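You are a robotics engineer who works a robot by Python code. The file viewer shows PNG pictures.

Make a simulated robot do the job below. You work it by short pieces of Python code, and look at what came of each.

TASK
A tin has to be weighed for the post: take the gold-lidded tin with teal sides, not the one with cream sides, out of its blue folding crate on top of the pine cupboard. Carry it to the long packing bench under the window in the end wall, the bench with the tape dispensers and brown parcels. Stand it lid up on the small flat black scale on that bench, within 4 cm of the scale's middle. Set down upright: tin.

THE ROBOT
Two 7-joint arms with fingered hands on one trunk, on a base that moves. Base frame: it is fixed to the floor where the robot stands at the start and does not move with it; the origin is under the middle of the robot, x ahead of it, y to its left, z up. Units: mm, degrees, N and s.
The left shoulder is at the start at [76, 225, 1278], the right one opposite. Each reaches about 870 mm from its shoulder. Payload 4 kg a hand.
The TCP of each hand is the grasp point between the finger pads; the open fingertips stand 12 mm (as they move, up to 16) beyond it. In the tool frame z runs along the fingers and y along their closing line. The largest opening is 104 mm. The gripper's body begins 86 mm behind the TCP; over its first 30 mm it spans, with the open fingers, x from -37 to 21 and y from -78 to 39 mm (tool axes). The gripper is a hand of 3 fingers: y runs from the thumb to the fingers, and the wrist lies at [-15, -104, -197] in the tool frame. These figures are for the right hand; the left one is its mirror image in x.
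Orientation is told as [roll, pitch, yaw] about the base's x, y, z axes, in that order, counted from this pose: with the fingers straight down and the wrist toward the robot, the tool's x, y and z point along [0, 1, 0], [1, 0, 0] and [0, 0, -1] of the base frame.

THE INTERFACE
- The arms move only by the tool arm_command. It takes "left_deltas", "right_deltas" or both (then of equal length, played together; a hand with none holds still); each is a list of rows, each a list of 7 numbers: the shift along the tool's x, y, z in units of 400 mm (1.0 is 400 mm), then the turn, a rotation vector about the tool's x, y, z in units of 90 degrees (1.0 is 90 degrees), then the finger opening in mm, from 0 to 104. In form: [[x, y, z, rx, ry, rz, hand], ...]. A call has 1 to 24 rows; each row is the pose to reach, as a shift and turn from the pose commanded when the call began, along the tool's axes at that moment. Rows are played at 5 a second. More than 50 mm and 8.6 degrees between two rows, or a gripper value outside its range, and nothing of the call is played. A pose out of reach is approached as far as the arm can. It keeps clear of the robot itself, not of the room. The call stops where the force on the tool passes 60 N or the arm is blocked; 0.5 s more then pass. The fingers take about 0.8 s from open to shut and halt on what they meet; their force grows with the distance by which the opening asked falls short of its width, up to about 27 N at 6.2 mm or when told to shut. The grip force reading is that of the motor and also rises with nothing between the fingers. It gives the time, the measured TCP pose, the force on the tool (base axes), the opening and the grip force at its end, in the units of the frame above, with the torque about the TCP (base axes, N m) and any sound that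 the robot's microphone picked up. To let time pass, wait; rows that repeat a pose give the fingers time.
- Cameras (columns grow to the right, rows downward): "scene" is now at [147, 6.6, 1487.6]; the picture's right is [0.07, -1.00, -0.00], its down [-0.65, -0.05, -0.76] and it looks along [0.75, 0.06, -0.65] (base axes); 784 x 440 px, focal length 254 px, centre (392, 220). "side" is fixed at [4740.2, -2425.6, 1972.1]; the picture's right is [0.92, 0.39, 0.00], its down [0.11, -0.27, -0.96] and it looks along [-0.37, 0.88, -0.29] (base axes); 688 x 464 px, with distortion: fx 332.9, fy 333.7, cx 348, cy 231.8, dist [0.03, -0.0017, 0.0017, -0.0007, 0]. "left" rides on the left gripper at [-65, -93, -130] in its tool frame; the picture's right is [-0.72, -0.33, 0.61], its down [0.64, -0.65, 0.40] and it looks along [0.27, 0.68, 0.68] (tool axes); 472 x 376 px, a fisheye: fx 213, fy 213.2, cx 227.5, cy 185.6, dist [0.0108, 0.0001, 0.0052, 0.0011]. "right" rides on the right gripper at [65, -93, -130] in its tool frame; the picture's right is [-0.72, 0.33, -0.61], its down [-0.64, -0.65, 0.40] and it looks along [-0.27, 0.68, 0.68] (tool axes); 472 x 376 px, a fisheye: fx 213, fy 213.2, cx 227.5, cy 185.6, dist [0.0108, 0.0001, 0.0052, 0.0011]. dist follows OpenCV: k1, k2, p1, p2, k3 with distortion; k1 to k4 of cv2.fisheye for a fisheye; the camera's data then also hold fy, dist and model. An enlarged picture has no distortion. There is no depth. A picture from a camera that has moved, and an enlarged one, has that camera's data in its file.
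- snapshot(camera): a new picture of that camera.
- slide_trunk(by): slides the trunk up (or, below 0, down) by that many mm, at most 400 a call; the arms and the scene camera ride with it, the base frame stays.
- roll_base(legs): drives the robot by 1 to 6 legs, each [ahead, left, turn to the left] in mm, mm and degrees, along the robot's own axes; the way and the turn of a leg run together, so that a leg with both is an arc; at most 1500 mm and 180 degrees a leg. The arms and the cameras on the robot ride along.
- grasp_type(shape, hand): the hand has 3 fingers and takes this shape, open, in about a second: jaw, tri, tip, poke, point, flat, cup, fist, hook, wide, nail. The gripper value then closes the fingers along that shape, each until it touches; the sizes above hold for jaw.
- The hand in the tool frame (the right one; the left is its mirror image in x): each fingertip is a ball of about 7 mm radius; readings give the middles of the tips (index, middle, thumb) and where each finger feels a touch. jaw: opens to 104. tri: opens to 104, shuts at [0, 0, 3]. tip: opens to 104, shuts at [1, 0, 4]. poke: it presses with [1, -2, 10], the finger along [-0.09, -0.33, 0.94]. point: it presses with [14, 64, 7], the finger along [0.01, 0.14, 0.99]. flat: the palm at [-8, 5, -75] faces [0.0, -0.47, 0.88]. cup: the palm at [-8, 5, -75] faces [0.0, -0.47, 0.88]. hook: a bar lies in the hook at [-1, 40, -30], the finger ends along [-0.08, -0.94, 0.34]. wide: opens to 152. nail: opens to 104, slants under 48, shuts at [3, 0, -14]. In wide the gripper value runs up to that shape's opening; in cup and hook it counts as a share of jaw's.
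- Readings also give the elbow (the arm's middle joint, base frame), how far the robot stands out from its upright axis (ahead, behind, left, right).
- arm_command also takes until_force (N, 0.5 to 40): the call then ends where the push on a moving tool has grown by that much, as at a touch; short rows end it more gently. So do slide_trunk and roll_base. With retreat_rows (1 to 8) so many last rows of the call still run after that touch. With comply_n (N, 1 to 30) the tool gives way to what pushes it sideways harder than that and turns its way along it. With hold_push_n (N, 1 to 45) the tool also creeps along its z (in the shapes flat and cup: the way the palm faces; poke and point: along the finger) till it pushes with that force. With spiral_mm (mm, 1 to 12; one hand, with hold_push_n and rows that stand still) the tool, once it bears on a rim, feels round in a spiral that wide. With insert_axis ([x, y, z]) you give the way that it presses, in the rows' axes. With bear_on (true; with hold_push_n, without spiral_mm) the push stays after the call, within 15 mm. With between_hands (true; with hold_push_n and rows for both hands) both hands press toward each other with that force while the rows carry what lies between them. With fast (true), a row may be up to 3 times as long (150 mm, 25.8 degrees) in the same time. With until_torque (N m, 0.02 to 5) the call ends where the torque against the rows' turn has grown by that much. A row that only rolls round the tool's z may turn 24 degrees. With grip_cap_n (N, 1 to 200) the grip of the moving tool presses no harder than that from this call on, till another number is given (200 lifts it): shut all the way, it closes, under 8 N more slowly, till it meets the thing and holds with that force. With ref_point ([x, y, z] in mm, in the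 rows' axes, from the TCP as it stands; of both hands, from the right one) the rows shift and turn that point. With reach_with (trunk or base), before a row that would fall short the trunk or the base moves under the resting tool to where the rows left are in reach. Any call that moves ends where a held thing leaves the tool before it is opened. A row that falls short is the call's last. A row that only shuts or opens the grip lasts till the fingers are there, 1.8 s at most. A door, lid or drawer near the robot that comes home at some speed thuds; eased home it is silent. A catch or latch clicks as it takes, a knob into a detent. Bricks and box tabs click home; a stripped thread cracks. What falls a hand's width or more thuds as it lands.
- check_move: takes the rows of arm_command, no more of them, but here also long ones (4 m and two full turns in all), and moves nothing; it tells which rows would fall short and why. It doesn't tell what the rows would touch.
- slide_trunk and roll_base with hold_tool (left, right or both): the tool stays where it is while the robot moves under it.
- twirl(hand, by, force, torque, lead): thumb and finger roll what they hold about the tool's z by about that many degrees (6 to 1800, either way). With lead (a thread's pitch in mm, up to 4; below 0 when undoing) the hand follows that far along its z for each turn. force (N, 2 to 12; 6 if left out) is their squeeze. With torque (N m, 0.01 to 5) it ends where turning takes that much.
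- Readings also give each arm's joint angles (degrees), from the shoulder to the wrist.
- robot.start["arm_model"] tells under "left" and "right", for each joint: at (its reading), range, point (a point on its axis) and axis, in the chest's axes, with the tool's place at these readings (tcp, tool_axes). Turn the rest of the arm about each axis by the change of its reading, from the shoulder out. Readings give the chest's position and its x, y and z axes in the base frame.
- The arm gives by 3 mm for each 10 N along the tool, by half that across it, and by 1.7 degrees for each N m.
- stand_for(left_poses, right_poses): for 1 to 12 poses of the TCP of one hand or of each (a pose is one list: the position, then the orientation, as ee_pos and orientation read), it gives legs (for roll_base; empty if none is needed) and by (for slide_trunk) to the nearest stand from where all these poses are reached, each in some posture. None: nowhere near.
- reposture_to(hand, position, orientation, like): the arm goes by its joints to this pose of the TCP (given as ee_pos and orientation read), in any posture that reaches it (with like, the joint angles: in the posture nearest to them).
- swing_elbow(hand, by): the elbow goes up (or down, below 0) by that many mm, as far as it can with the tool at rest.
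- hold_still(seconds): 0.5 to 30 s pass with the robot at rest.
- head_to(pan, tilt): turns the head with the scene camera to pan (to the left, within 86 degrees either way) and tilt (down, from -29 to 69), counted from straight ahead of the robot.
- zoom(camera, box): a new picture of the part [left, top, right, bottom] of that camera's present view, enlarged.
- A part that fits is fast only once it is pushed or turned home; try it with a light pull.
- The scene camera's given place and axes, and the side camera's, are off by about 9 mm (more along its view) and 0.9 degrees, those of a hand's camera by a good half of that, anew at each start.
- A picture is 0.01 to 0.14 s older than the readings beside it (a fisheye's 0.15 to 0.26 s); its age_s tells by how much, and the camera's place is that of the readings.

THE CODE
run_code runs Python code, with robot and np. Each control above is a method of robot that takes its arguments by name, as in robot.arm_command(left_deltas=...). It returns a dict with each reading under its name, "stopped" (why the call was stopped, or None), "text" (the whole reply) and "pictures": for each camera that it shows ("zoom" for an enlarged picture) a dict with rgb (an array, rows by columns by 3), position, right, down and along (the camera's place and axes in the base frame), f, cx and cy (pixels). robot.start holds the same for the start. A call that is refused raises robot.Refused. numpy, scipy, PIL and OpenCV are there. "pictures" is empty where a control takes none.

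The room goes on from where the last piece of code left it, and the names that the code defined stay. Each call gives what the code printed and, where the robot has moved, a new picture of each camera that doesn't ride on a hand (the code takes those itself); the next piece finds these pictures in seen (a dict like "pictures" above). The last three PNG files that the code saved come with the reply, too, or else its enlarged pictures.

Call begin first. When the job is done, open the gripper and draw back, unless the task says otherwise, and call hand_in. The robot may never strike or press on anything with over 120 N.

Request:
begin()

```text
The code runs in /workdir/runs/start0.
time: 0.0
left_ee_pos: [474.6, 219.6, 1048.2]
left_orientation: [0.0, 0.2, 0.0]
left_force: [-0.2, -0.3, 0.0]
left_torque: [0.03, 0.0, 0.0]
left_grip_width: 103.8
left_grip_force: 0.0
left_shape: jaw
left_fingertips: [[-5.4, 57.8, 2.9], [10.4, 59.0, 4.0], [-0.3, -58.8, 2.4]]
left_joint angles: [15.8, 26.3, -3.6, 136.5, 22.0, -110.1, 25.7]
left_elbow: [191.1, 356.3, 1009.8]
right_ee_pos: [479.7, -171.5, 1020.1]
right_orientation: [0.0, 0.2, 0.0]
right_force: [0.2, -0.4, 0.0]
right_torque: [0.0, -0.01, 0.03]
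right_grip_width: 103.5
right_grip_force: 0.1
right_shape: jaw
right_fingertips: [[6.6, 57.8, 3.7], [-10.3, 59.2, 3.7], [0.4, -58.9, 1.5]]
right_joint angles: [26.3, 49.2, -29.3, 134.5, 31.1, -96.1, 56.4]
right_elbow: [227.6, -446.1, 1096.6]
trunk travel left (down, up): [-692.0, 248.0]
robot x, y, heading: [-0.9, 1.7, 0.2]
stands out: [556.0, 334.0, 428.0, 523.0]
chest position: [3.2, -0.2, 1275.9]
chest axes: [[1.0, 0.0, -0.002], [0.0, 1.0, 0.0002], [0.002, -0.0002, 1.0]]
head pan, tilt: [4.2, 40.7]
at 0 s; pictures: scene, side
```

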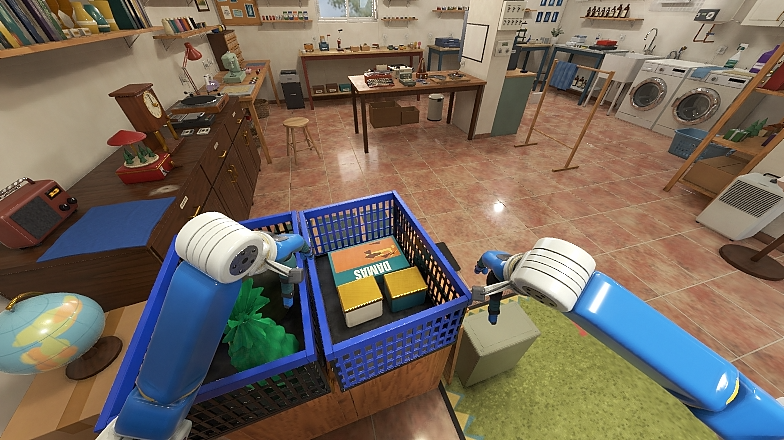

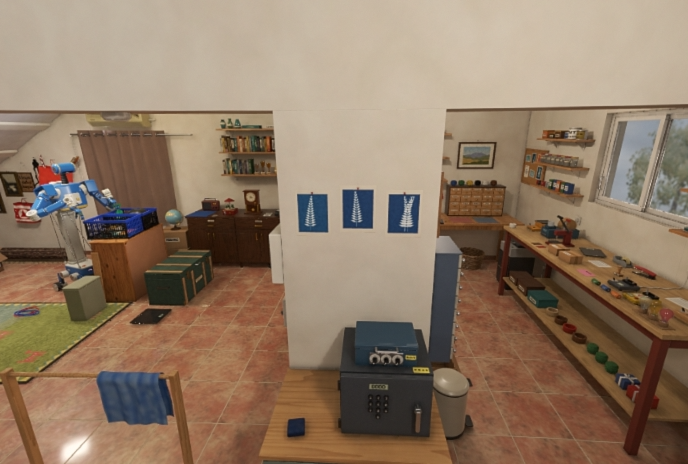

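```python
from PIL import Image
import cv2
print(robot.start.keys())
for k,v in robot.start['pictures'].items():
    print(k,{a:(b if a!='rgb' else b.shape) for a,b in v.items()})
print(robot.start['arm_model'])
def save(p,name,scale=1):
    im=Image.fromarray(p['rgb'] if isinstance(p,dict) else p)
    if scale!=1: im=im.resize((int(im.width*scale),int(im.height*scale)),Image.LANCZOS)
    im.save(name)
z1=robot.zoom(camera='scene',box=[290,180,490,400])['pictures']['zoom'];save(z1,'z1.png')
z2=robot.zoom(camera='scene',box=[260,0,520,150])['pictures']['zoom'];save(z2,'z2.png')
z3=robot.zoom(camera='side',box=[488,190,688,360])['pictures']['zoom'];save(z3,'z3.png')
for z in (z1,z2,z3): print({a:(b if a!='rgb' else b.shape) for a,b in z.items()})
```

```text
dict_keys(['stopped', 'text', 'time', 'left_ee_pos', 'left_orientation', 'left_force', 'left_torque', 'left_grip_width', 'left_grip_force', 'left_shape', 'left_fingertips', 'left_joint angles', 'left_elbow', 'right_ee_pos', 'right_orientation', 'right_force', 'right_torque', 'right_grip_width', 'right_grip_force', 'right_shape', 'right_fingertips', 'right_joint angles', 'right_elbow', 'trunk travel left (down, up)', 'robot x, y, heading', 'stands out', 'chest position', 'chest axes', 'head pan, tilt', 'pictures', 'arm_model'])
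scene {'position': array([ 147. ,    6.6, 1487.6]), 'right': array([ 7.260e-02, -9.974e-01, -3.000e-04]), 'down': array([-0.652 , -0.0472, -0.7568]), 'along': array([ 0.7548,  0.0551, -0.6537]), 'f': 253.9, 'cx': 392.0, 'cy': 220.0, 'age_s': 0.027, 'rgb': (440, 784, 3)}
right {'position': array([ 388. , -106.2, 1151.8]), 'right': array([ 0.3274, -0.7193,  0.6127]), 'down': array([-0.6528, -0.641 , -0.4037]), 'along': array([ 0.6831, -0.2678, -0.6794]), 'f': 213.0, 'cx': 227.5, 'cy': 185.6, 'fy': 213.2, 'dist': array([0.0108, 0.0001, 0.0052, 0.0011]), 'model': 'fisheye', 'age_s': 0.222, 'rgb': (376, 472, 3)}
left {'position': array([ 381. ,  155.6, 1178.6]), 'right': array([-0.3274, -0.7192, -0.6128]), 'down': array([-0.6538,  0.6407, -0.4026]), 'along': array([ 0.6822,  0.2688, -0.68  ]), 'f': 213.0, 'cx': 227.5, 'cy': 185.6, 'fy': 213.2, 'dist': array([0.0108, 0.0001, 0.0052, 0.0011]), 'model': 'fisheye', 'age_s': 0.176, 'rgb': (376, 472, 3)}
side {'position': array([ 4740.2, -2425.6,  1972.1]), 'right': array([0.9227, 0.3855, 0.    ]), 'down': array([ 0.1118, -0.2677, -0.957 ]), 'along': array([-0.3689,  0.883 , -0.2901]), 'f': 332.9, 'cx': 348.0, 'cy': 231.8, 'fy': 333.7, 'dist': array([ 0.03  , -0.0017,  0.0017, -0.0007,  0.    ]), 'model': 'radial', 'age_s': 0.104, 'rgb': (464, 688, 3)}
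{'left': {'at': [15.78, 26.31, -3.56, 136.49, 21.96, -110.11, 25.7], 'range': [[-66.0, 170.0], [-23.0, 147.0], [-147.0, 147.0], [2.0, 144.0], [-164.0, 164.0], [-115.0, 115.0], [-172.0, 172.0]], 'point': [[67.4, 155.2, 1.0], [73.0, 225.0, 1.7], [99.0, 266.4, -80.9], [188.4, 359.1, -266.6], [262.7, 323.4, -198.9], [364.3, 234.9, -28.0], [397.5, 234.9, -71.8]], 'axis': [[0.0006, -0.9554, -0.2954], [0.9618, -0.0803, 0.2618], [-0.2703, -0.432, 0.8604], [-0.0159, -0.8916, -0.4526], [-0.4667, 0.407, -0.7852], [-0.3454, -0.9012, -0.2618], [-0.6041, 0.0, 0.7969]], 'slides': [False, False, False, False, False, False, False], 'tcp': [469.3, 219.8, -224.9], 'tool_axes': [[-0.0002, 1.0, -0.0002], [1.0, 0.0002, 0.0028], [0.0028, -0.0002, -1.0]]}, 'right': {'at': [26.31, 49.17, -29.32, 134.52, 31.15, -96.11, 56.35], 'range': [[-66.0, 170.0], [-23.0, 147.0], [-147.0, 147.0], [2.0, 144.0], [-164.0, 164.0], [-115.0, 115.0], [-172.0, 172.0]], 'point': [[67.4, -154.8, 1.0], [76.6, -224.2, 3.1], [112.8, -294.3, -51.5], [224.1, -444.8, -178.2], [289.4, -366.3, -147.1], [371.0, -186.2, -56.2], [404.2, -186.2, -100.0]], 'axis': [[-0.0006, -0.9553, 0.2957], [-0.8956, -0.131, -0.4252], [0.3771, -0.7308, -0.569], [0.2326, -0.52, 0.8219], [0.3748, 0.8277, 0.4176], [0.6633, -0.5541, 0.503], [0.6042, -0.0001, -0.7968]], 'slides': [False, False, False, False, False, False, False], 'tcp': [476.0, -171.1, -253.1], 'tool_axes': [[0.0, 1.0, -0.0001], [1.0, 0.0, 0.003], [0.003, -0.0001, -1.0]]}}
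{'position': array([ 147. ,    6.6, 1487.6]), 'right': array([ 7.260e-02, -9.974e-01, -3.000e-04]), 'down': array([-0.652 , -0.0472, -0.7568]), 'along': array([ 0.7548,  0.0551, -0.6537]), 'f': 507.9, 'cx': 396.0, 'cy': 80.0, 'age_s': 0.027, 'rgb': (440, 784, 3)}
{'position': array([ 147. ,    6.6, 1487.6]), 'right': array([ 7.260e-02, -9.974e-01, -3.000e-04]), 'down': array([-0.652 , -0.0472, -0.7568]), 'along': array([ 0.7548,  0.0551, -0.6537]), 'f': 744.9, 'cx': 397.9, 'cy': 645.3, 'age_s': 0.027, 'rgb': (440, 784, 3)}
{'position': array([ 4740.2, -2425.6,  1972.1]), 'right': array([0.9227, 0.3855, 0.    ]), 'down': array([ 0.1118, -0.2677, -0.957 ]), 'along': array([-0.3689,  0.883 , -0.2901]), 'f': 908.6, 'cx': -252.5, 'cy': 113.5, 'age_s': 0.104, 'rgb': (459, 688, 3)}
at 0 s; pictures: z1.png, z2.png, z3.png
```

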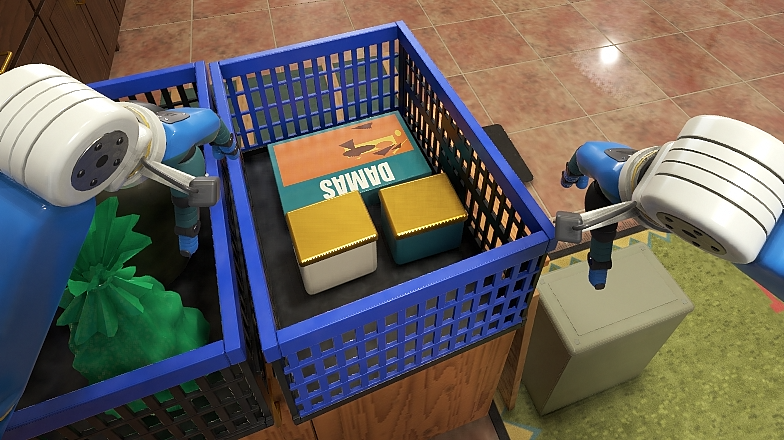

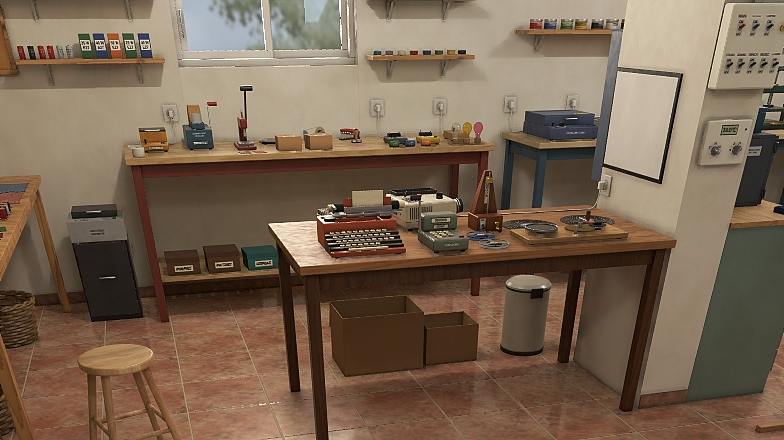

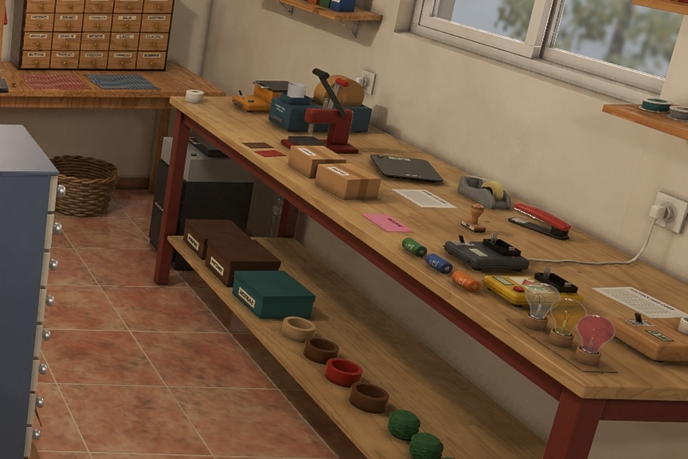

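```python
from scipy.spatial.transform import Rotation as Rot
np.set_printoptions(suppress=True,precision=3,linewidth=150)
R0=np.array([[0,1,0],[1,0,0],[0,0,-1.]]).T
def ray(p,u,v):
    fx=p['f'];fy=p.get('fy',fx)
    K=np.array([[fx,0,p['cx']],[0,fy,p['cy']],[0,0,1.]])
    pt=np.array([[[u,v]]],float)
    if p.get('model')=='fisheye':
        x,y=(u-p['cx'])/fx,(v-p['cy'])/fy
        td=np.hypot(x,y);t=td;k=p['dist']
        for _ in range(20): t=td/(1+k[0]*t**2+k[1]*t**4+k[2]*t**6+k[3]*t**8)
        s=np.sin(t)/max(td,1e-9); d=p['right']*x*s+p['down']*y*s+p['along']*np.cos(t)
    else:
        if p.get('model')=='radial': x,y=cv2.undistortPoints(pt,K,np.array(p['dist']))[0,0]
        else: x,y=(u-p['cx'])/fx,(v-p['cy'])/fy
        d=p['right']*x+p['down']*y+p['along']
    return np.array(p['position'],float),d/np.linalg.norm(d)
def onz(p,u,v,z):
    o,d=ray(p,u,v);return o+d*(z-o[2])/d[2]
def tri(obs):
    A=np.zeros((3,3));b=np.zeros(3);rs=[]
    for p,u,v in obs:
        o,d=ray(p,u,v);M=np.eye(3)-np.outer(d,d);A+=M;b+=M@o;rs.append((o,M))
    X=np.linalg.solve(A,b)
    return X,[round(float(np.linalg.norm(M@(X-o))),1) for o,M in rs]
def proj(p,X):
    X=np.atleast_2d(np.array(X,float))-p['position']
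    c=np.stack([X@p['right'],X@p['down'],X@p['along']],1)
    fx=p['f'];fy=p.get('fy',fx)
    if p.get('model')=='fisheye':
        r=np.hypot(c[:,0],c[:,1]);t=np.arctan2(r,c[:,2]);k=p['dist']
        td=t*(1+k[0]*t**2+k[1]*t**4+k[2]*t**6+k[3]*t**8)
        return np.stack([fx*c[:,0]/r*td+p['cx'],fy*c[:,1]/r*td+p['cy']],1)
    x=c[:,0]/c[:,2];y=c[:,1]/c[:,2]
    if p.get('model')=='radial':
        k=p['dist'];r2=x*x+y*y;g=1+k[0]*r2+k[1]*r2*r2
        x,y=x*g+2*k[2]*x*y+k[3]*(r2+2*x*x),y*g+k[2]*(r2+2*y*y)+2*k[3]*x*y
    return np.stack([fx*x+p['cx'],fy*y+p['cy']],1)
def snap(c): return robot.snapshot(camera=c)['pictures'][c]
def zoom(c,box): return robot.zoom(camera=c,box=box)['pictures']['zoom']
r0=snap('right');l0=snap('left');s0=robot.start['pictures']['scene']
save(r0,'r.png',2);save(l0,'l.png',2)
z4=zoom('scene',[330,245,450,335]);save(z4,'z.png')
```

```text
at 0 s; pictures: r.png, l.png, z.png
```

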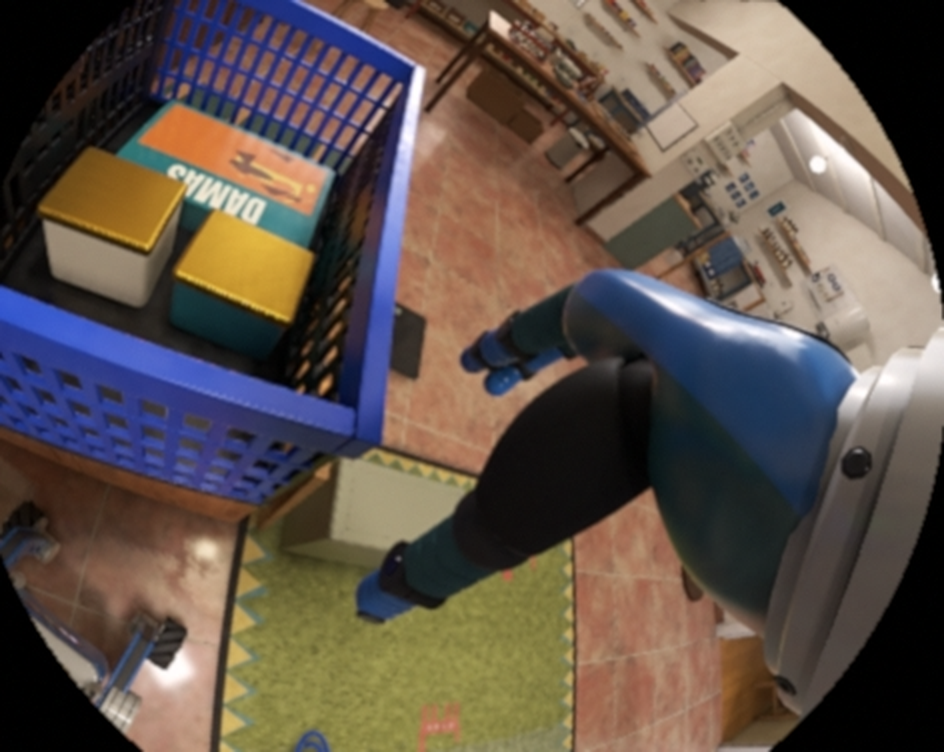

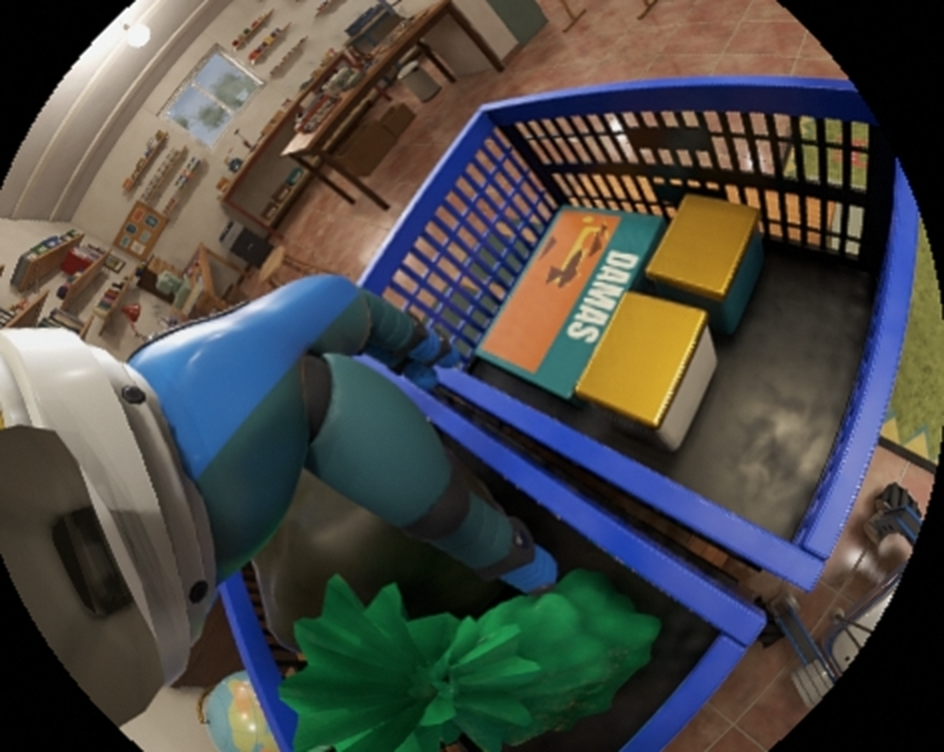

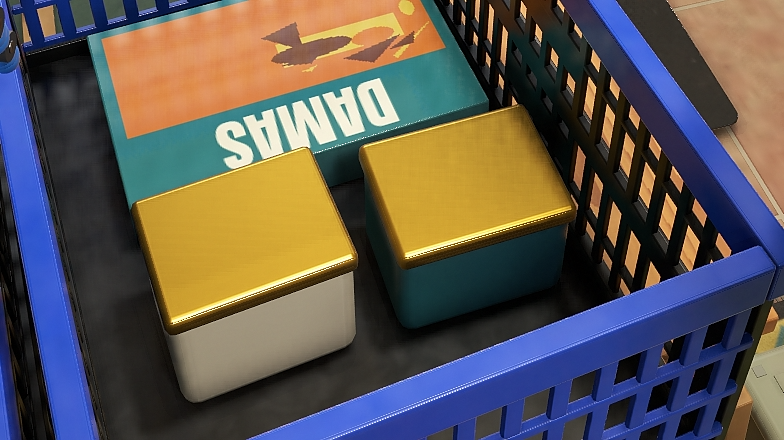

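```python
def T(zs,rr,ll):
    obs=[]
    if zs: obs.append(zs)
    if rr: obs.append((r0,rr[0]/2-.25,rr[1]/2-.25))
    if ll: obs.append((l0,ll[0]/2-.25,ll[1]/2-.25))
    return tri(obs)
teal=[T((z4,361,146),(215,210),(646,270)),T((z4,523,104),(315,254),(686,196)),T((z4,576,207),(289,320),(759,208)),T((z4,404,257),(175,273),(722,294))]
for t in teal: print('teal',t)
P=np.array([t[0] for t in teal]);print(P.mean(0),[np.linalg.norm(P[i]-P[(i+1)%4]) for i in range(4)])
cream=[T((z4,133,204),(88,147),(577,388)),T((z4,308,147),(186,183),(626,292)),T((z4,357,257),(150,247),(706,312)),T((z4,170,325),(40,208),(660,422))]
for t in cream: print('cream',t)
print('teal bottom NL',T((z4,408,329),(172,324),(731,337)))
print('teal bottom NR',T((z4,560,283),(265,360),None))
print('cream bottom NR',T((z4,354,343),(141,306),(716,366)))
print('cream bottom NL',T((z4,191,403),(52,277),(675,451)))
print('crate FR',T((z1,403,21),(424,66),(482,105)))
print('crate NR',T((z1,556,236),(383,444),(868,82)))
print('crate NL',T((z1,265,353),None,(822,578)))
print('crate FL',T((z1,209,62),None,(437,370)))
print('damas NR',T((z4,488,100),(310,243),None), 'FR',T((z1,398,110),(334,172),(668,218)),'FL',T((z1,268,143),(172,100),(476,350)))
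```

```text
teal (array([638.319,  63.611, 845.857]), [9.9, 4.8, 5.3])
teal (array([680.774, -36.446, 843.825]), [8.5, 6.7, 2.2])
teal (array([602.23 , -67.407, 845.244]), [8.3, 4.5, 3.8])
teal (array([562.205,  32.868, 843.545]), [9.3, 3.5, 5.9])
[620.882  -1.843 844.618] [np.float64(108.71061128122963), np.float64(84.43798384151177), np.float64(107.98151183214334), np.float64(82.12151814329863)]
cream (array([576.511, 190.882, 862.012]), [12.8, 5.0, 8.2])
cream (array([624.314,  96.141, 860.761]), [9.7, 5.6, 4.1])
cream (array([553.616,  59.615, 856.407]), [10.5, 5.3, 5.3])
cream (array([504.238, 154.098, 858.534]), [13.2, 5.3, 8.7])
teal bottom NL (array([568.023,  30.334, 752.479]), [9.8, 4.6, 5.5])
teal bottom NR (array([620.082, -66.014, 728.467]), [7.4, 7.4])
cream bottom NR (array([554.9  ,  65.042, 755.886]), [10.2, 6.4, 4.4])
cream bottom NL (array([509.453, 156.918, 756.54 ]), [11.7, 3.4, 9.3])
crate FR (array([891.884,  44.712, 985.516]), [5.4, 8.5, 3.4])
crate NR (array([ 519.107, -164.89 ,  946.668]), [16.6, 7.5, 23.3])
crate NL (array([347.571, 140.976, 956.537]), [12.0, 12.0])
crate FL (array([ 108.121,   13.844, 1477.791]), [36.2, 36.2])
damas NR (array([698.322, -17.581, 827.466]), [11.5, 11.5]) FR (array([676.832,  18.035, 922.951]), [43.2, 32.6, 51.9]) FL (array([753.252, 270.846, 807.711]), [13.0, 5.6, 7.9])
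at 0 s; pictures: none, as the robot has not moved
```

```python
S={'last':robot.start}
def upd(r):
    S['last']={**S['last'],**r};return r
def Rof(o): return Rot.from_euler('xyz',o,degrees=True).as_matrix()@R0
def oof(R): return Rot.from_matrix(R@R0.T).as_euler('xyz',degrees=True)
def pose(h):
    r=S['last'];return np.array(r[h+'_ee_pos'],float),Rof(r[h+'_orientation'])
G={'left':104,'right':104}
def mkrows(h,pos,ori=None,grip=None,step=35,astep=6,n=None):
    p,R=pose(h);Rt=R if ori is None else Rof(ori)
    d=R.T@(np.array(pos,float)-p);rv=Rot.from_matrix(R.T@Rt).as_rotvec(degrees=True)
    if n is None: n=max(1,int(np.ceil(max(np.linalg.norm(d)/step,np.linalg.norm(rv)/astep))))
    g=G[h] if grip is None else grip
    return [list(map(float,d*(i+1)/n/400))+list(map(float,rv*(i+1)/n/90))+[float(g)] for i in range(n)]
def show(r,hs=('left','right')):
    print('t',r.get('time'),'stopped',r.get('stopped'),'base',r.get('robot x, y, heading'),'chest',r.get('chest position'),'out',r.get('stands out'))
    for h in hs:
        if h+'_ee_pos' in r: print(' ',h,r[h+'_ee_pos'],r[h+'_orientation'],'F',r[h+'_force'],'T',r[h+'_torque'],'w',r[h+'_grip_width'],'gf',r[h+'_grip_force'],'elb',r[h+'_elbow'],'q',r[h+'_joint angles'])
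def move(h,pos,ori=None,grip=None,step=35,astep=6,n=None,**kw):
    rows=mkrows(h,pos,ori,grip,step,astep,n)
    if grip is not None: G[h]=grip
    r=upd(robot.arm_command(**{h+'_deltas':rows},**kw));show(r,(h,));return r
def check(h,pos,ori=None,**kw):
    r=robot.check_move(**{h+'_deltas':mkrows(h,pos,ori,**kw)});print(r['text']);return r
r=move('left',[470,260,1110])
r=move('right',[480,-171,1100])
print(r['text'])
r1=snap('right')
check('right',[610,0,1090],[0,0,22])
```

```text
t 1.9 stopped None base [-0.9, 1.7, 0.2] chest [3.3, 0.1, 1275.7] out [556.0, 334.0, 498.0, 522.0]
  left [468.5, 259.2, 1111.0] [0.0, 0.2, 0.0] F [0.4, 0.5, -0.5] T [0.01, -0.01, 0.03] w 103.8 gf 0.0 elb [216.9, 422.3, 1066.7] q [21.9, 39.7, 3.8, 137.1, 40.3, -113.9, 32.7]
t 3.8 stopped None base [-0.9, 1.7, 0.2] chest [3.3, 0.1, 1276.4] out [555.0, 334.0, 498.0, 523.0]
  right [478.7, -171.6, 1101.1] [0.0, 0.2, 0.0] F [-0.6, -0.4, 0.3] T [-0.04, 0.02, 0.01] w 103.5 gf 0.0 elb [267.4, -447.4, 1141.5] q [37.2, 51.6, -24.1, 136.7, 44.1, -105.4, 59.4]
time: 3.8
left_ee_pos: [467.4, 259.4, 1110.7]
left_orientation: [0.0, 0.2, 0.0]
left_force: [-0.6, -0.2, -0.2]
left_torque: [-0.02, 0.0, 0.02]
left_grip_width: 103.8
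left_grip_force: 0.2
left_shape: jaw
left_fingertips: [[-5.4, 57.8, 2.9], [10.4, 59.0, 4.0], [-0.3, -58.8, 2.4]]
left_joint angles: [21.6, 39.7, 3.9, 137.2, 40.3, -113.8, 32.6]
left_elbow: [213.0, 420.5, 1064.7]
right_ee_pos: [478.7, -171.6, 1101.1]
right_orientation: [0.0, 0.2, 0.0]
right_force: [-0.6, -0.4, 0.3]
right_torque: [-0.04, 0.02, 0.01]
right_grip_width: 103.5
right_grip_force: 0.0
right_shape: jaw
right_fingertips: [[6.6, 57.8, 3.7], [-10.3, 59.2, 3.7], [0.4, -58.9, 1.5]]
right_joint angles: [37.2, 51.6, -24.1, 136.7, 44.1, -105.4, 59.4]
right_elbow: [267.4, -447.4, 1141.5]
right joints allow a turn about the tool's z of: [90.0, -240.0]
trunk travel left (down, up): [-692.0, 248.0]
robot x, y, heading: [-0.9, 1.7, 0.2]
stands out: [555.0, 334.0, 498.0, 523.0]
chest position: [3.3, 0.1, 1276.4]
chest axes: [[1.0, 0.0, -0.0021], [0.0, 1.0, -0.0001], [0.0021, 0.0001, 1.0]]
head pan, tilt: [4.2, 40.7]
every row is in reach
right fingertips at the last pose, as now bent (base frame): [[662.0, 28.0, 1088.0], [669.0, 12.0, 1087.0], [556.0, -22.0, 1088.0]]
at 4 s; pictures: scene, side
```

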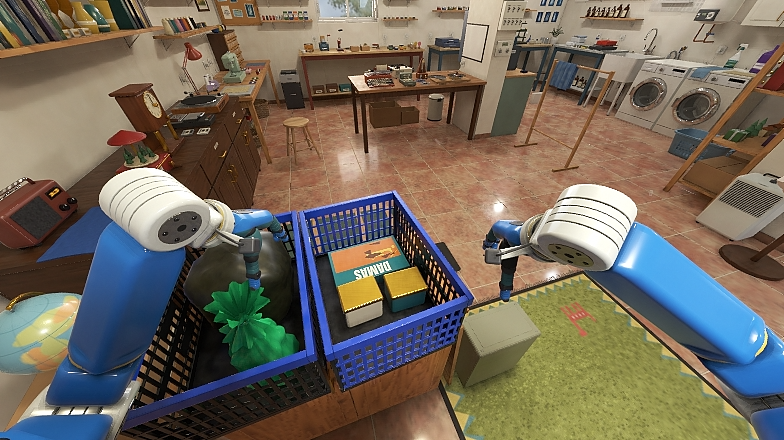

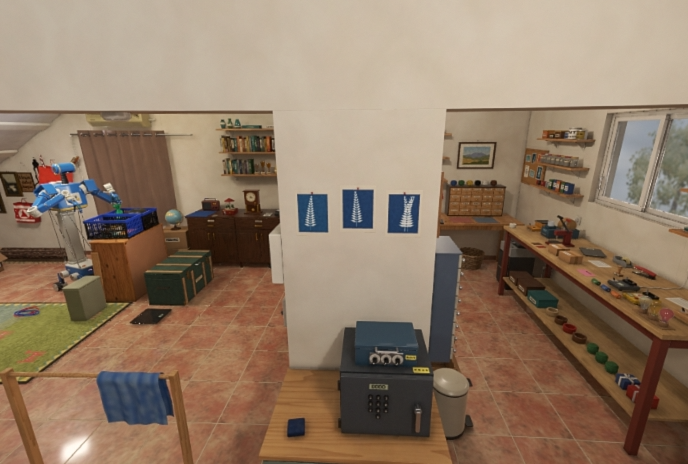

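```python
move('right',[590,-90,1070],[0,0,22]);robot.hold_still(seconds=0.5)
r2=snap('right');save(r2,'r2.png',2)
move('right',[615,0,1030],[0,0,22]);robot.hold_still(seconds=0.5)
r3=snap('right');save(r3,'r3.png',2)
print(proj(r2,P)*2,proj(r3,P)*2)
```

```text
t 5.5 stopped None base [-0.8, 1.7, 0.2] chest [3.8, -0.5, 1277.5] out [668.0, 334.0, 499.0, 460.0]
  right [589.8, -89.1, 1070.9] [-0.2, -0.4, 21.7] F [0.3, -1.0, 0.4] T [-0.01, 0.04, -0.01] w 103.5 gf 0.0 elb [325.8, -384.0, 1143.9] q [48.0, 40.5, -34.4, 109.6, 45.0, -85.2, 34.2]
t 7.3 stopped None base [-0.9, 1.6, 0.2] chest [3.3, 0.3, 1276.7] out [693.0, 334.0, 499.0, 383.0]
  right [613.5, 1.3, 1029.6] [-0.2, 0.3, 22.2] F [-0.4, 0.9, 0.1] T [0.0, 0.01, -0.01] w 103.6 gf 0.1 elb [352.8, -310.2, 1129.8] q [53.0, 27.4, -42.6, 96.7, 36.8, -81.5, 36.9]
[[238.138 348.541]
 [327.049 422.593]
 [279.889 493.187]
 [180.234 412.491]] [[280.924 428.805]
 [385.563 506.916]
 [341.092 594.164]
 [220.596 513.12 ]]
at 8 s; pictures: scene, side, r2.png, r3.png
```

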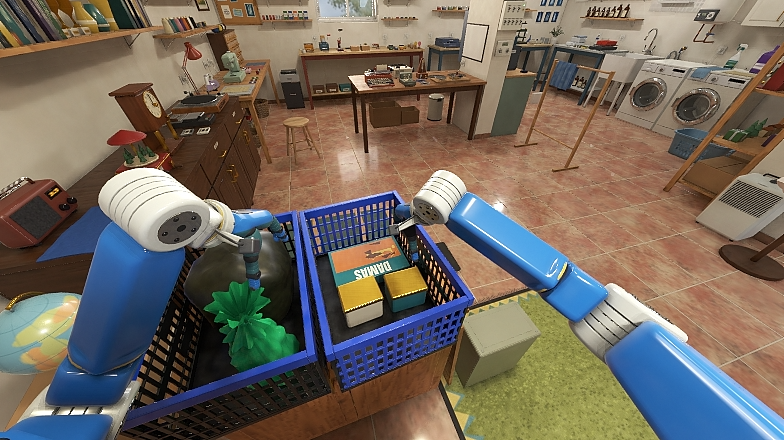

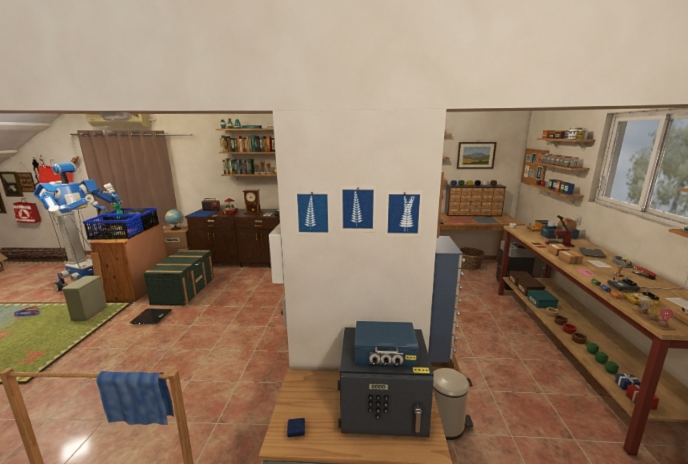

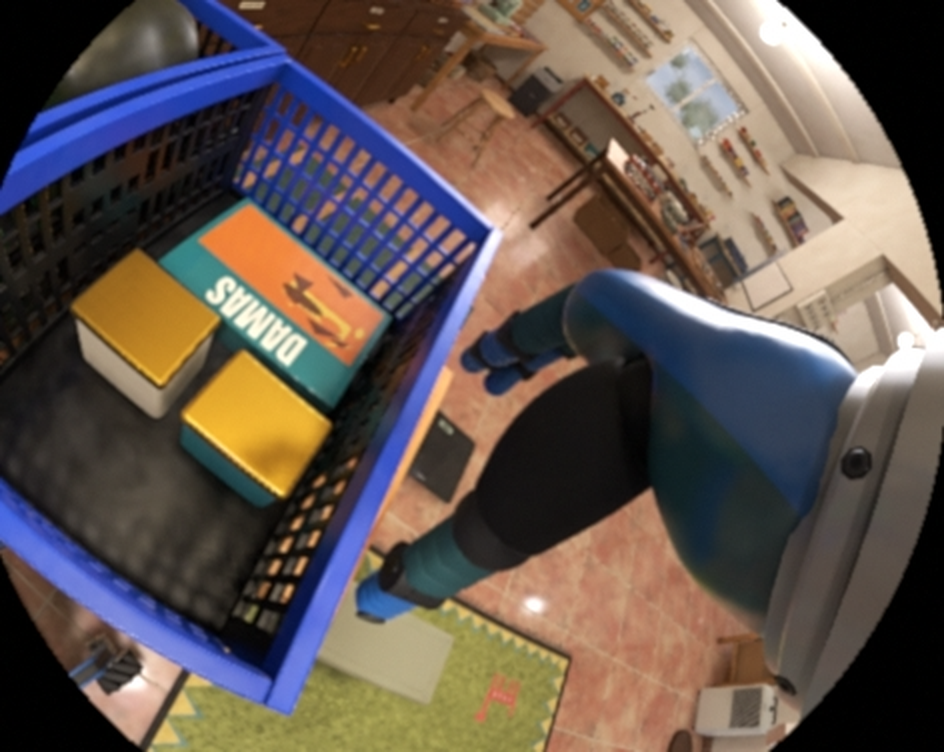

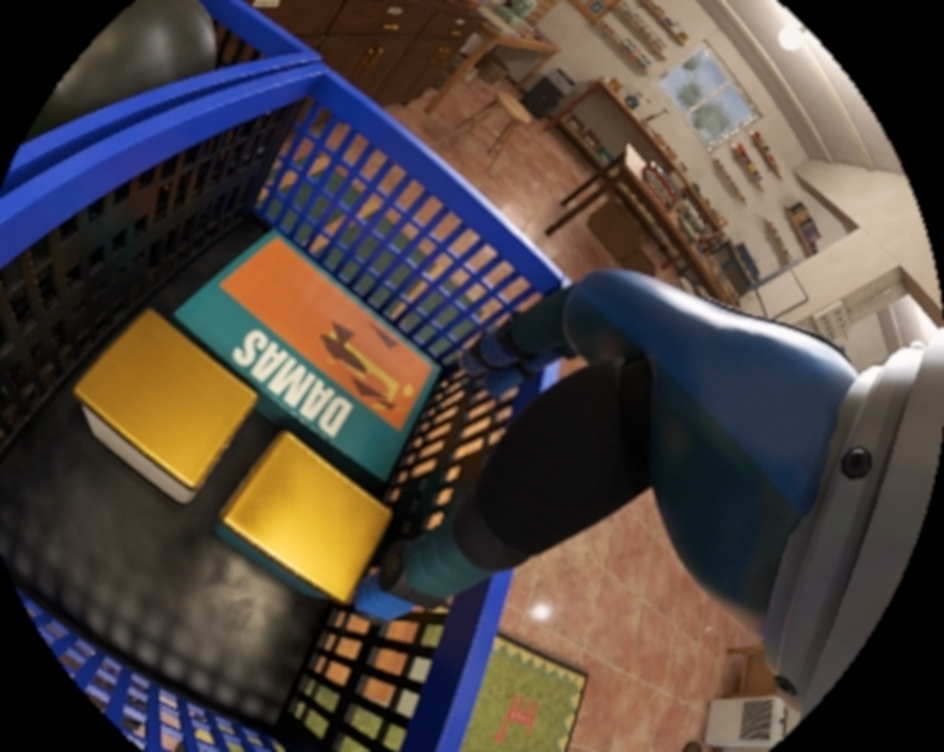

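```python
def TT(*a): return tri([(p,u/2-.25,v/2-.25) for p,(u,v) in a])
c0=[(215,210),(315,254),(289,320),(175,273)]
c2=[(241,350),(332,424),(283,498),(181,413)]
c3=[(285,430),(391,511),(345,602),(221,518)]
cl=[(646,270),(686,196),(759,208),(722,294)]
Q=[]
for a,b,c,d in zip(c0,c2,c3,cl):
    t=TT((r0,a),(r2,b),(r3,c));print(t,TT((r0,a),(r2,b),(r3,c),(l0,d)));Q.append(t[0])
Q=np.array(Q);print(Q.mean(0),[np.linalg.norm(Q[i]-Q[(i+1)%4]) for i in range(4)])
print([np.degrees(np.arctan2(*(Q[i]-Q[(i+1)%4])[1::-1])) for i in range(4)])
print('damas NR',TT((r2,(333,407)),(r3,(384,481))),'FR',TT((r0,(334,172)),(r2,(391,318)),(r3,(440,367))),'FL',TT((r0,(172,100)),(r2,(246,199)),(r3,(274,230))),'NL',TT((r2,(158,259)),(r3,(175,315))))
print('crate FR',TT((r0,(424,66)),(r2,(501,230))),'NR',TT((r0,(383,444)),(r2,(291,714))),'FL',TT((r2,(286,55)),(r3,(324,63))))
print('crate inner NR',TT((r0,(355,412)),(r2,(272,680))))
print('tin bottom',TT((r0,(265,360)),(r2,(262,507))),TT((r0,(172,324)),(r2,(183,448))))
za=zoom('right',[80,190,230,330]);save(za,'za.png')
```

```text
(array([639.237,  60.59 , 849.51 ]), [1.2, 0.8, 0.7]) (array([640.211,  61.148, 848.854]), [1.1, 1.4, 0.8, 1.7])
(array([677.435, -39.851, 855.32 ]), [0.8, 0.4, 1.2]) (array([683.83 , -38.895, 845.353]), [3.1, 0.6, 3.0, 3.0])
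(array([596.799, -69.863, 859.875]), [0.8, 1.4, 0.9]) (array([601.492, -69.333, 850.729]), [2.2, 2.5, 3.5, 4.3])
(array([559.787,  29.607, 853.286]), [1.3, 0.6, 1.2]) (array([561.664,  30.98 , 850.461]), [1.2, 0.8, 2.6, 3.3])
[618.314  -4.879 854.498] [np.float64(107.61624948676017), np.float64(86.16035222089111), np.float64(106.33720967239566), np.float64(85.36079773585257)]
[np.float64(110.8218728162268), np.float64(20.415158941440556), np.float64(-69.59028630449316), np.float64(-158.6954097709153)]
damas NR (array([715.063, -22.19 , 810.025]), [0.8, 0.8]) FR (array([858.8  ,  43.009, 811.888]), [0.8, 1.3, 0.9]) FL (array([756.261, 267.093, 809.815]), [0.6, 1.4, 1.2]) NL (array([609.763, 196.162, 825.474]), [0.3, 0.3])
crate FR (array([895.886,  40.666, 991.428]), [0.5, 0.5]) NR (array([ 486.166, -154.678,  988.24 ]), [0.1, 0.1]) FL (array([765.594, 330.871, 986.125]), [1.4, 1.4])
crate inner NR (array([ 491.16 , -135.967,  986.693]), [0.0, 0.0])
tin bottom (array([601.398, -69.115, 776.159]), [0.2, 0.2]) (array([561.034,  19.813, 780.209]), [1.8, 1.8])
at 8 s; pictures: za.png
```

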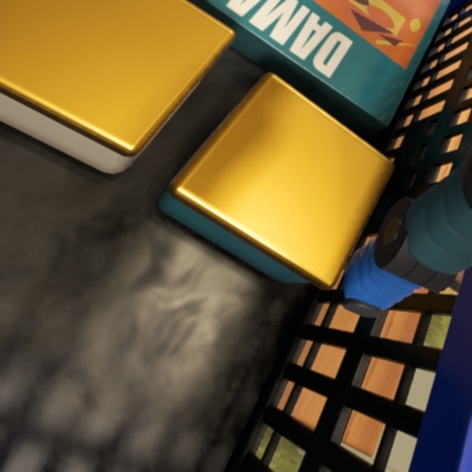

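```python
r=upd(robot.slide_trunk(by=80));show(r)
l1=snap('left');save(l1,'l1.png',2)
zb=zoom('scene',[340,150,520,300]);save(zb,'zb.png')
u=np.array([np.cos(np.radians(21)),np.sin(np.radians(21)),0]);v=np.array([-u[1],u[0],0])
for roll in (-10,10):
    R=Rof([roll,0,21]);print(roll,(R@np.array([-15,-104,-197]))@v,R@np.array([-15,-104,-197]), R@np.array([65,-93,-130]))
```

```text
t 9.4 stopped None base [-1.0, 1.7, 0.2] chest [3.5, 1.8, 1356.3] out [692.0, 334.0, 500.0, 384.0]
  left [466.7, 259.9, 1191.0] [0.0, 0.2, 0.0] F [-0.4, -0.2, 0.5] T [0.0, 0.0, -0.02] w 103.8 gf 0.2 elb [213.2, 422.9, 1143.2] q [21.6, 39.8, 3.8, 137.3, 40.4, -113.8, 32.7]
  right [614.9, -0.1, 1107.4] [-0.1, 0.3, 22.2] F [-0.6, -0.5, -0.1] T [-0.01, 0.03, -0.02] w 103.6 gf 0.1 elb [357.7, -312.2, 1213.8] q [53.4, 27.9, -43.3, 96.7, 37.2, -80.9, 37.6]
-10 19.43657470520216 [-104.058  -19.125  196.612] [-117.853   47.507  116.738]
10 -48.9808072955684 [-79.539 -82.998 191.402] [-101.673    5.358  139.312]
at 9 s; pictures: scene, side, l1.png, zb.png
```

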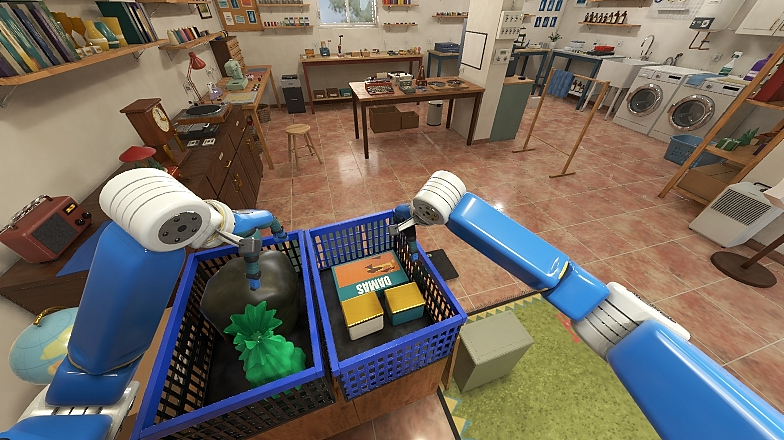

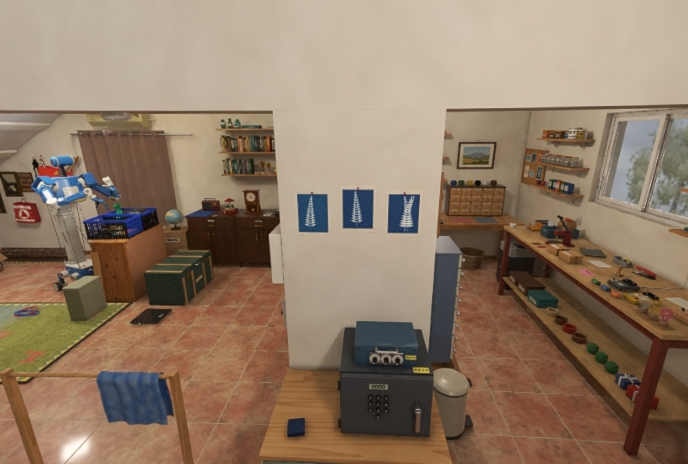

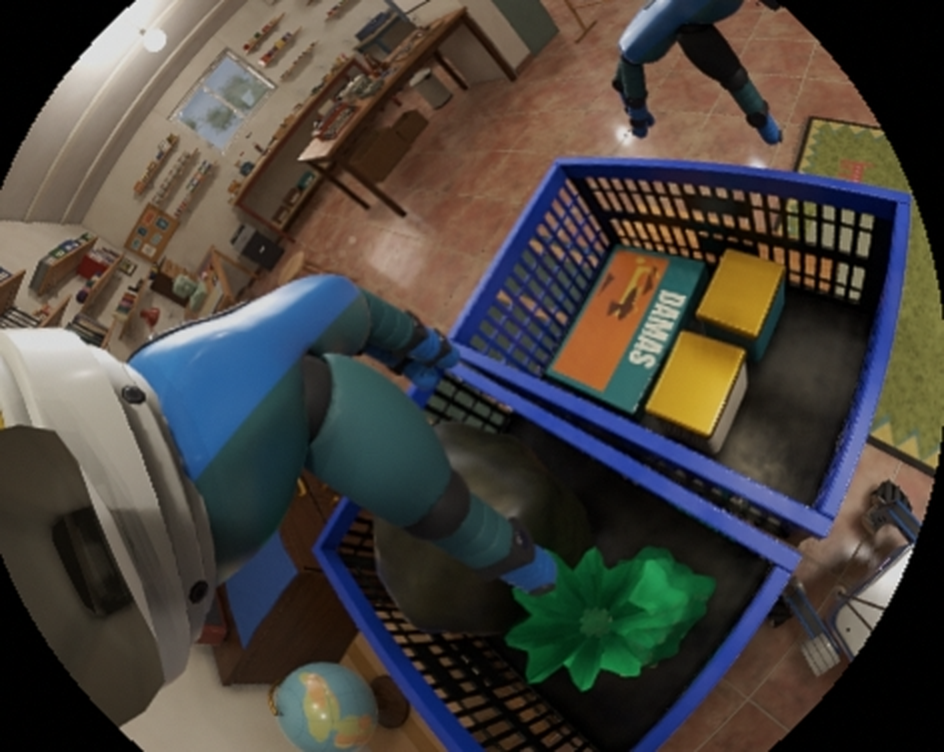

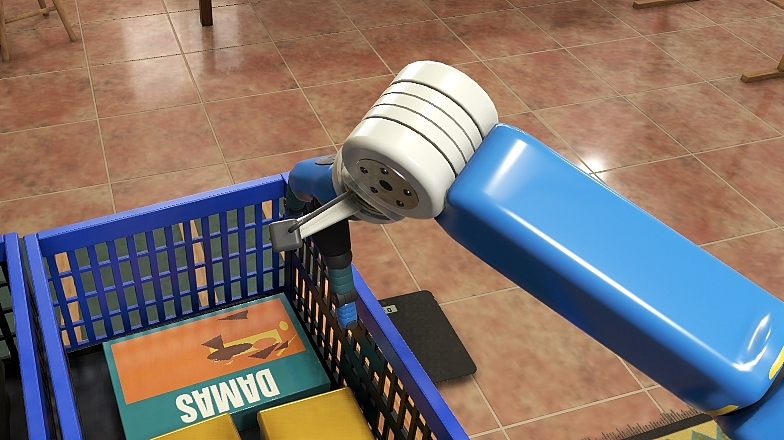

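```python
C=np.array([620.5,-4,0])
move('right',C+v*8+[0,0,1030],[-10,0,21]);upd(robot.hold_still(seconds=0.5))
zc=zoom('left',[290,10,410,130]);save(zc,'zc.png',2)
p,R=pose('right')
im=cv2.resize(zc['rgb'],None,fx=2,fy=2,interpolation=cv2.INTER_CUBIC).copy()
for zz in (0,-20,-40,-60):
    pts=np.array([p+R@np.array([0,yy,zz]) for yy in (-52,-43,0,43,52)])
    for q in proj(zc,pts)*2: cv2.circle(im,(int(q[0]),int(q[1])),3,(255,255,0),-1)
save(im,'zc.png')
print(S['last']['right_fingertips'])
```

```text
t 11.0 stopped None base [-0.9, 1.7, 0.2] chest [4.0, 2.0, 1356.3] out [693.0, 334.0, 500.0, 363.0]
  right [617.5, 3.8, 1032.0] [-9.8, 0.2, 21.0] F [-0.6, 0.6, 0.1] T [-0.01, 0.02, -0.01] w 103.6 gf 0.0 elb [345.6, -290.8, 1191.4] q [51.1, 23.9, -52.3, 91.3, 24.4, -78.2, 39.6]
[[6.6, 57.8, 3.7], [-10.3, 59.2, 3.7], [0.4, -58.9, 1.5]]
at 12 s; pictures: scene, side, zc.png
```

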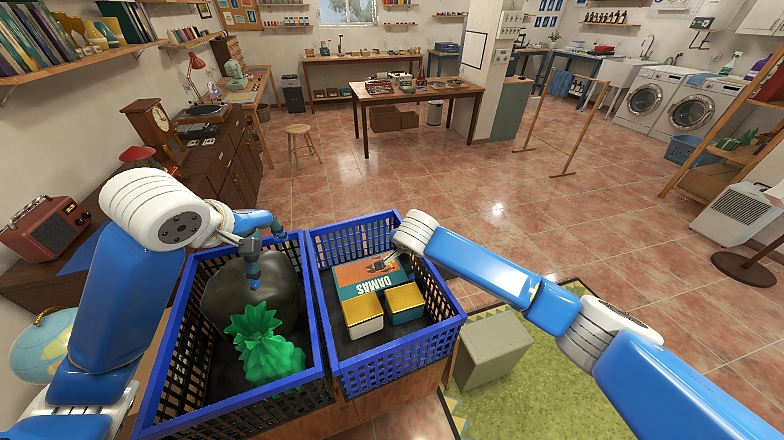

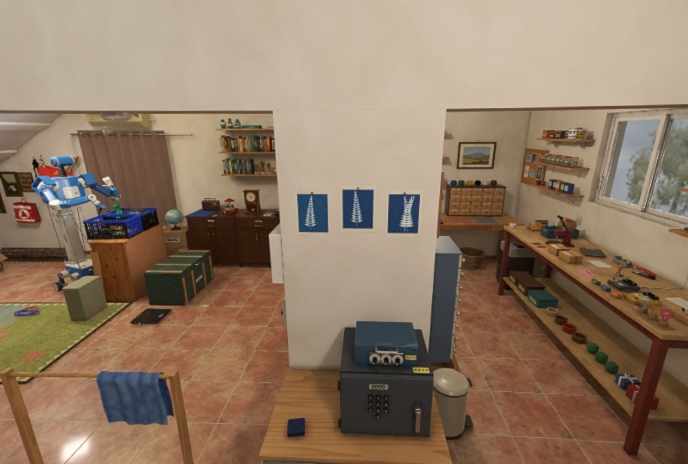

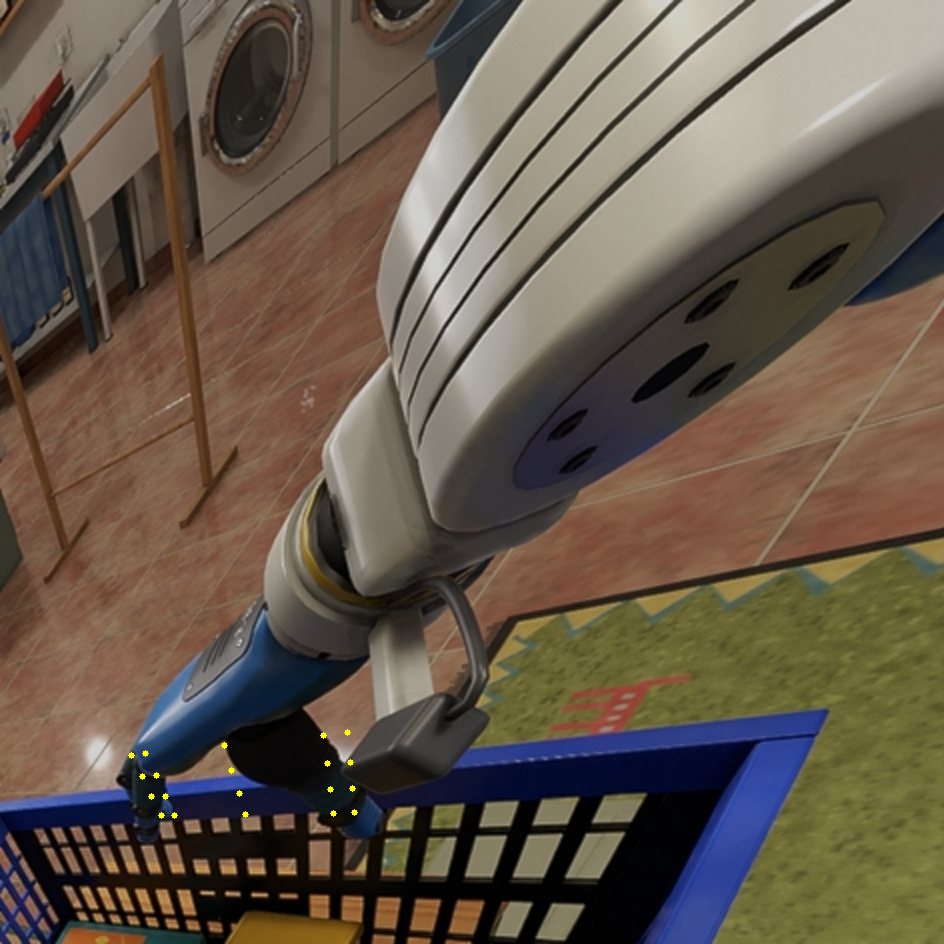

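```python
move('right',[610,0,1110],[10,0,30])
move('right',[610,0,1110],[35,0,48]);upd(robot.hold_still(seconds=0.5))
def profile(name):
    p,R=pose('right')
    ll=snap('left');c=proj(ll,p+R@np.array([0,0,-35]))[0]
    zc=zoom('left',[max(0,c[0]-60),max(0,c[1]-60),max(0,c[0]-60)+120,max(0,c[1]-60)+120])
    ys,zs=np.meshgrid(np.arange(-100,100,0.25),np.arange(-110,30,0.25))
    pts=p+ys.reshape(-1,1)*R[:,1]+zs.reshape(-1,1)*R[:,2]
    q=proj(zc,pts).reshape(*ys.shape,2).astype(np.float32)
    im=cv2.remap(zc['rgb'],q[...,0],q[...,1],cv2.INTER_CUBIC)
    im=np.clip(255*(im/255.)**0.6,0,255).astype(np.uint8)
    for yy in range(-100,100,20): cv2.line(im,((yy+100)*4,0),((yy+100)*4,600),(255,255,0) if yy else (255,0,0),1)
    for zz in range(-100,30,20): cv2.line(im,(0,(zz+110)*4),(800,(zz+110)*4),(255,255,0) if zz else (255,0,0),1)
    for t in S['last']['right_fingertips']: cv2.circle(im,(int((t[1]+100)*4),int((t[2]+110)*4)),28,(0,255,0),1)
    save(im,name);print(S['last']['right_fingertips'])
profile('p104.png')
move('right',pose('right')[0],grip=83,n=3);upd(robot.hold_still(seconds=0.5))
profile('p83.png')
```

```text
t 13.5 stopped None base [-0.9, 1.7, 0.2] chest [4.2, 0.4, 1355.6] out [689.0, 334.0, 499.0, 409.0]
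  right [610.5, -1.1, 1109.4] [10.0, -0.6, 30.2] F [-0.2, 0.6, -1.3] T [0.03, -0.02, -0.01] w 103.6 gf 0.0 elb [344.4, -332.1, 1204.5] q [50.3, 31.0, -38.9, 95.4, 50.5, -72.4, 27.8]
t 15.1 stopped None base [-0.9, 1.7, 0.2] chest [4.1, 0.1, 1355.9] out [690.0, 334.0, 500.0, 386.0]
  right [610.1, 1.9, 1110.0] [35.0, 0.2, 48.2] F [0.8, 0.5, -0.8] T [0.01, 0.01, 0.01] w 103.6 gf 0.1 elb [349.8, -306.4, 1198.4] q [51.2, 25.6, -28.9, 70.9, 85.1, -75.0, -4.6]
[[6.6, 57.8, 3.7], [-10.3, 59.2, 3.7], [0.4, -58.9, 1.5]]
t 17.2 stopped None base [-0.9, 1.7, 0.2] chest [3.7, 0.0, 1355.9] out [688.0, 334.0, 499.0, 387.0]
  right [608.2, 0.8, 1109.7] [34.9, 0.1, 48.0] F [0.4, -0.5, -0.1] T [-0.02, 0.04, -0.03] w 83.6 gf 0.0 elb [349.8, -306.4, 1198.4] q [51.1, 25.7, -29.0, 71.0, 85.0, -74.9, -4.5]
[[6.1, 48.4, 3.6], [-10.9, 48.8, 3.3], [-0.4, -48.5, 3.6]]
at 18 s; pictures: scene, side, p104.png, p83.png
```

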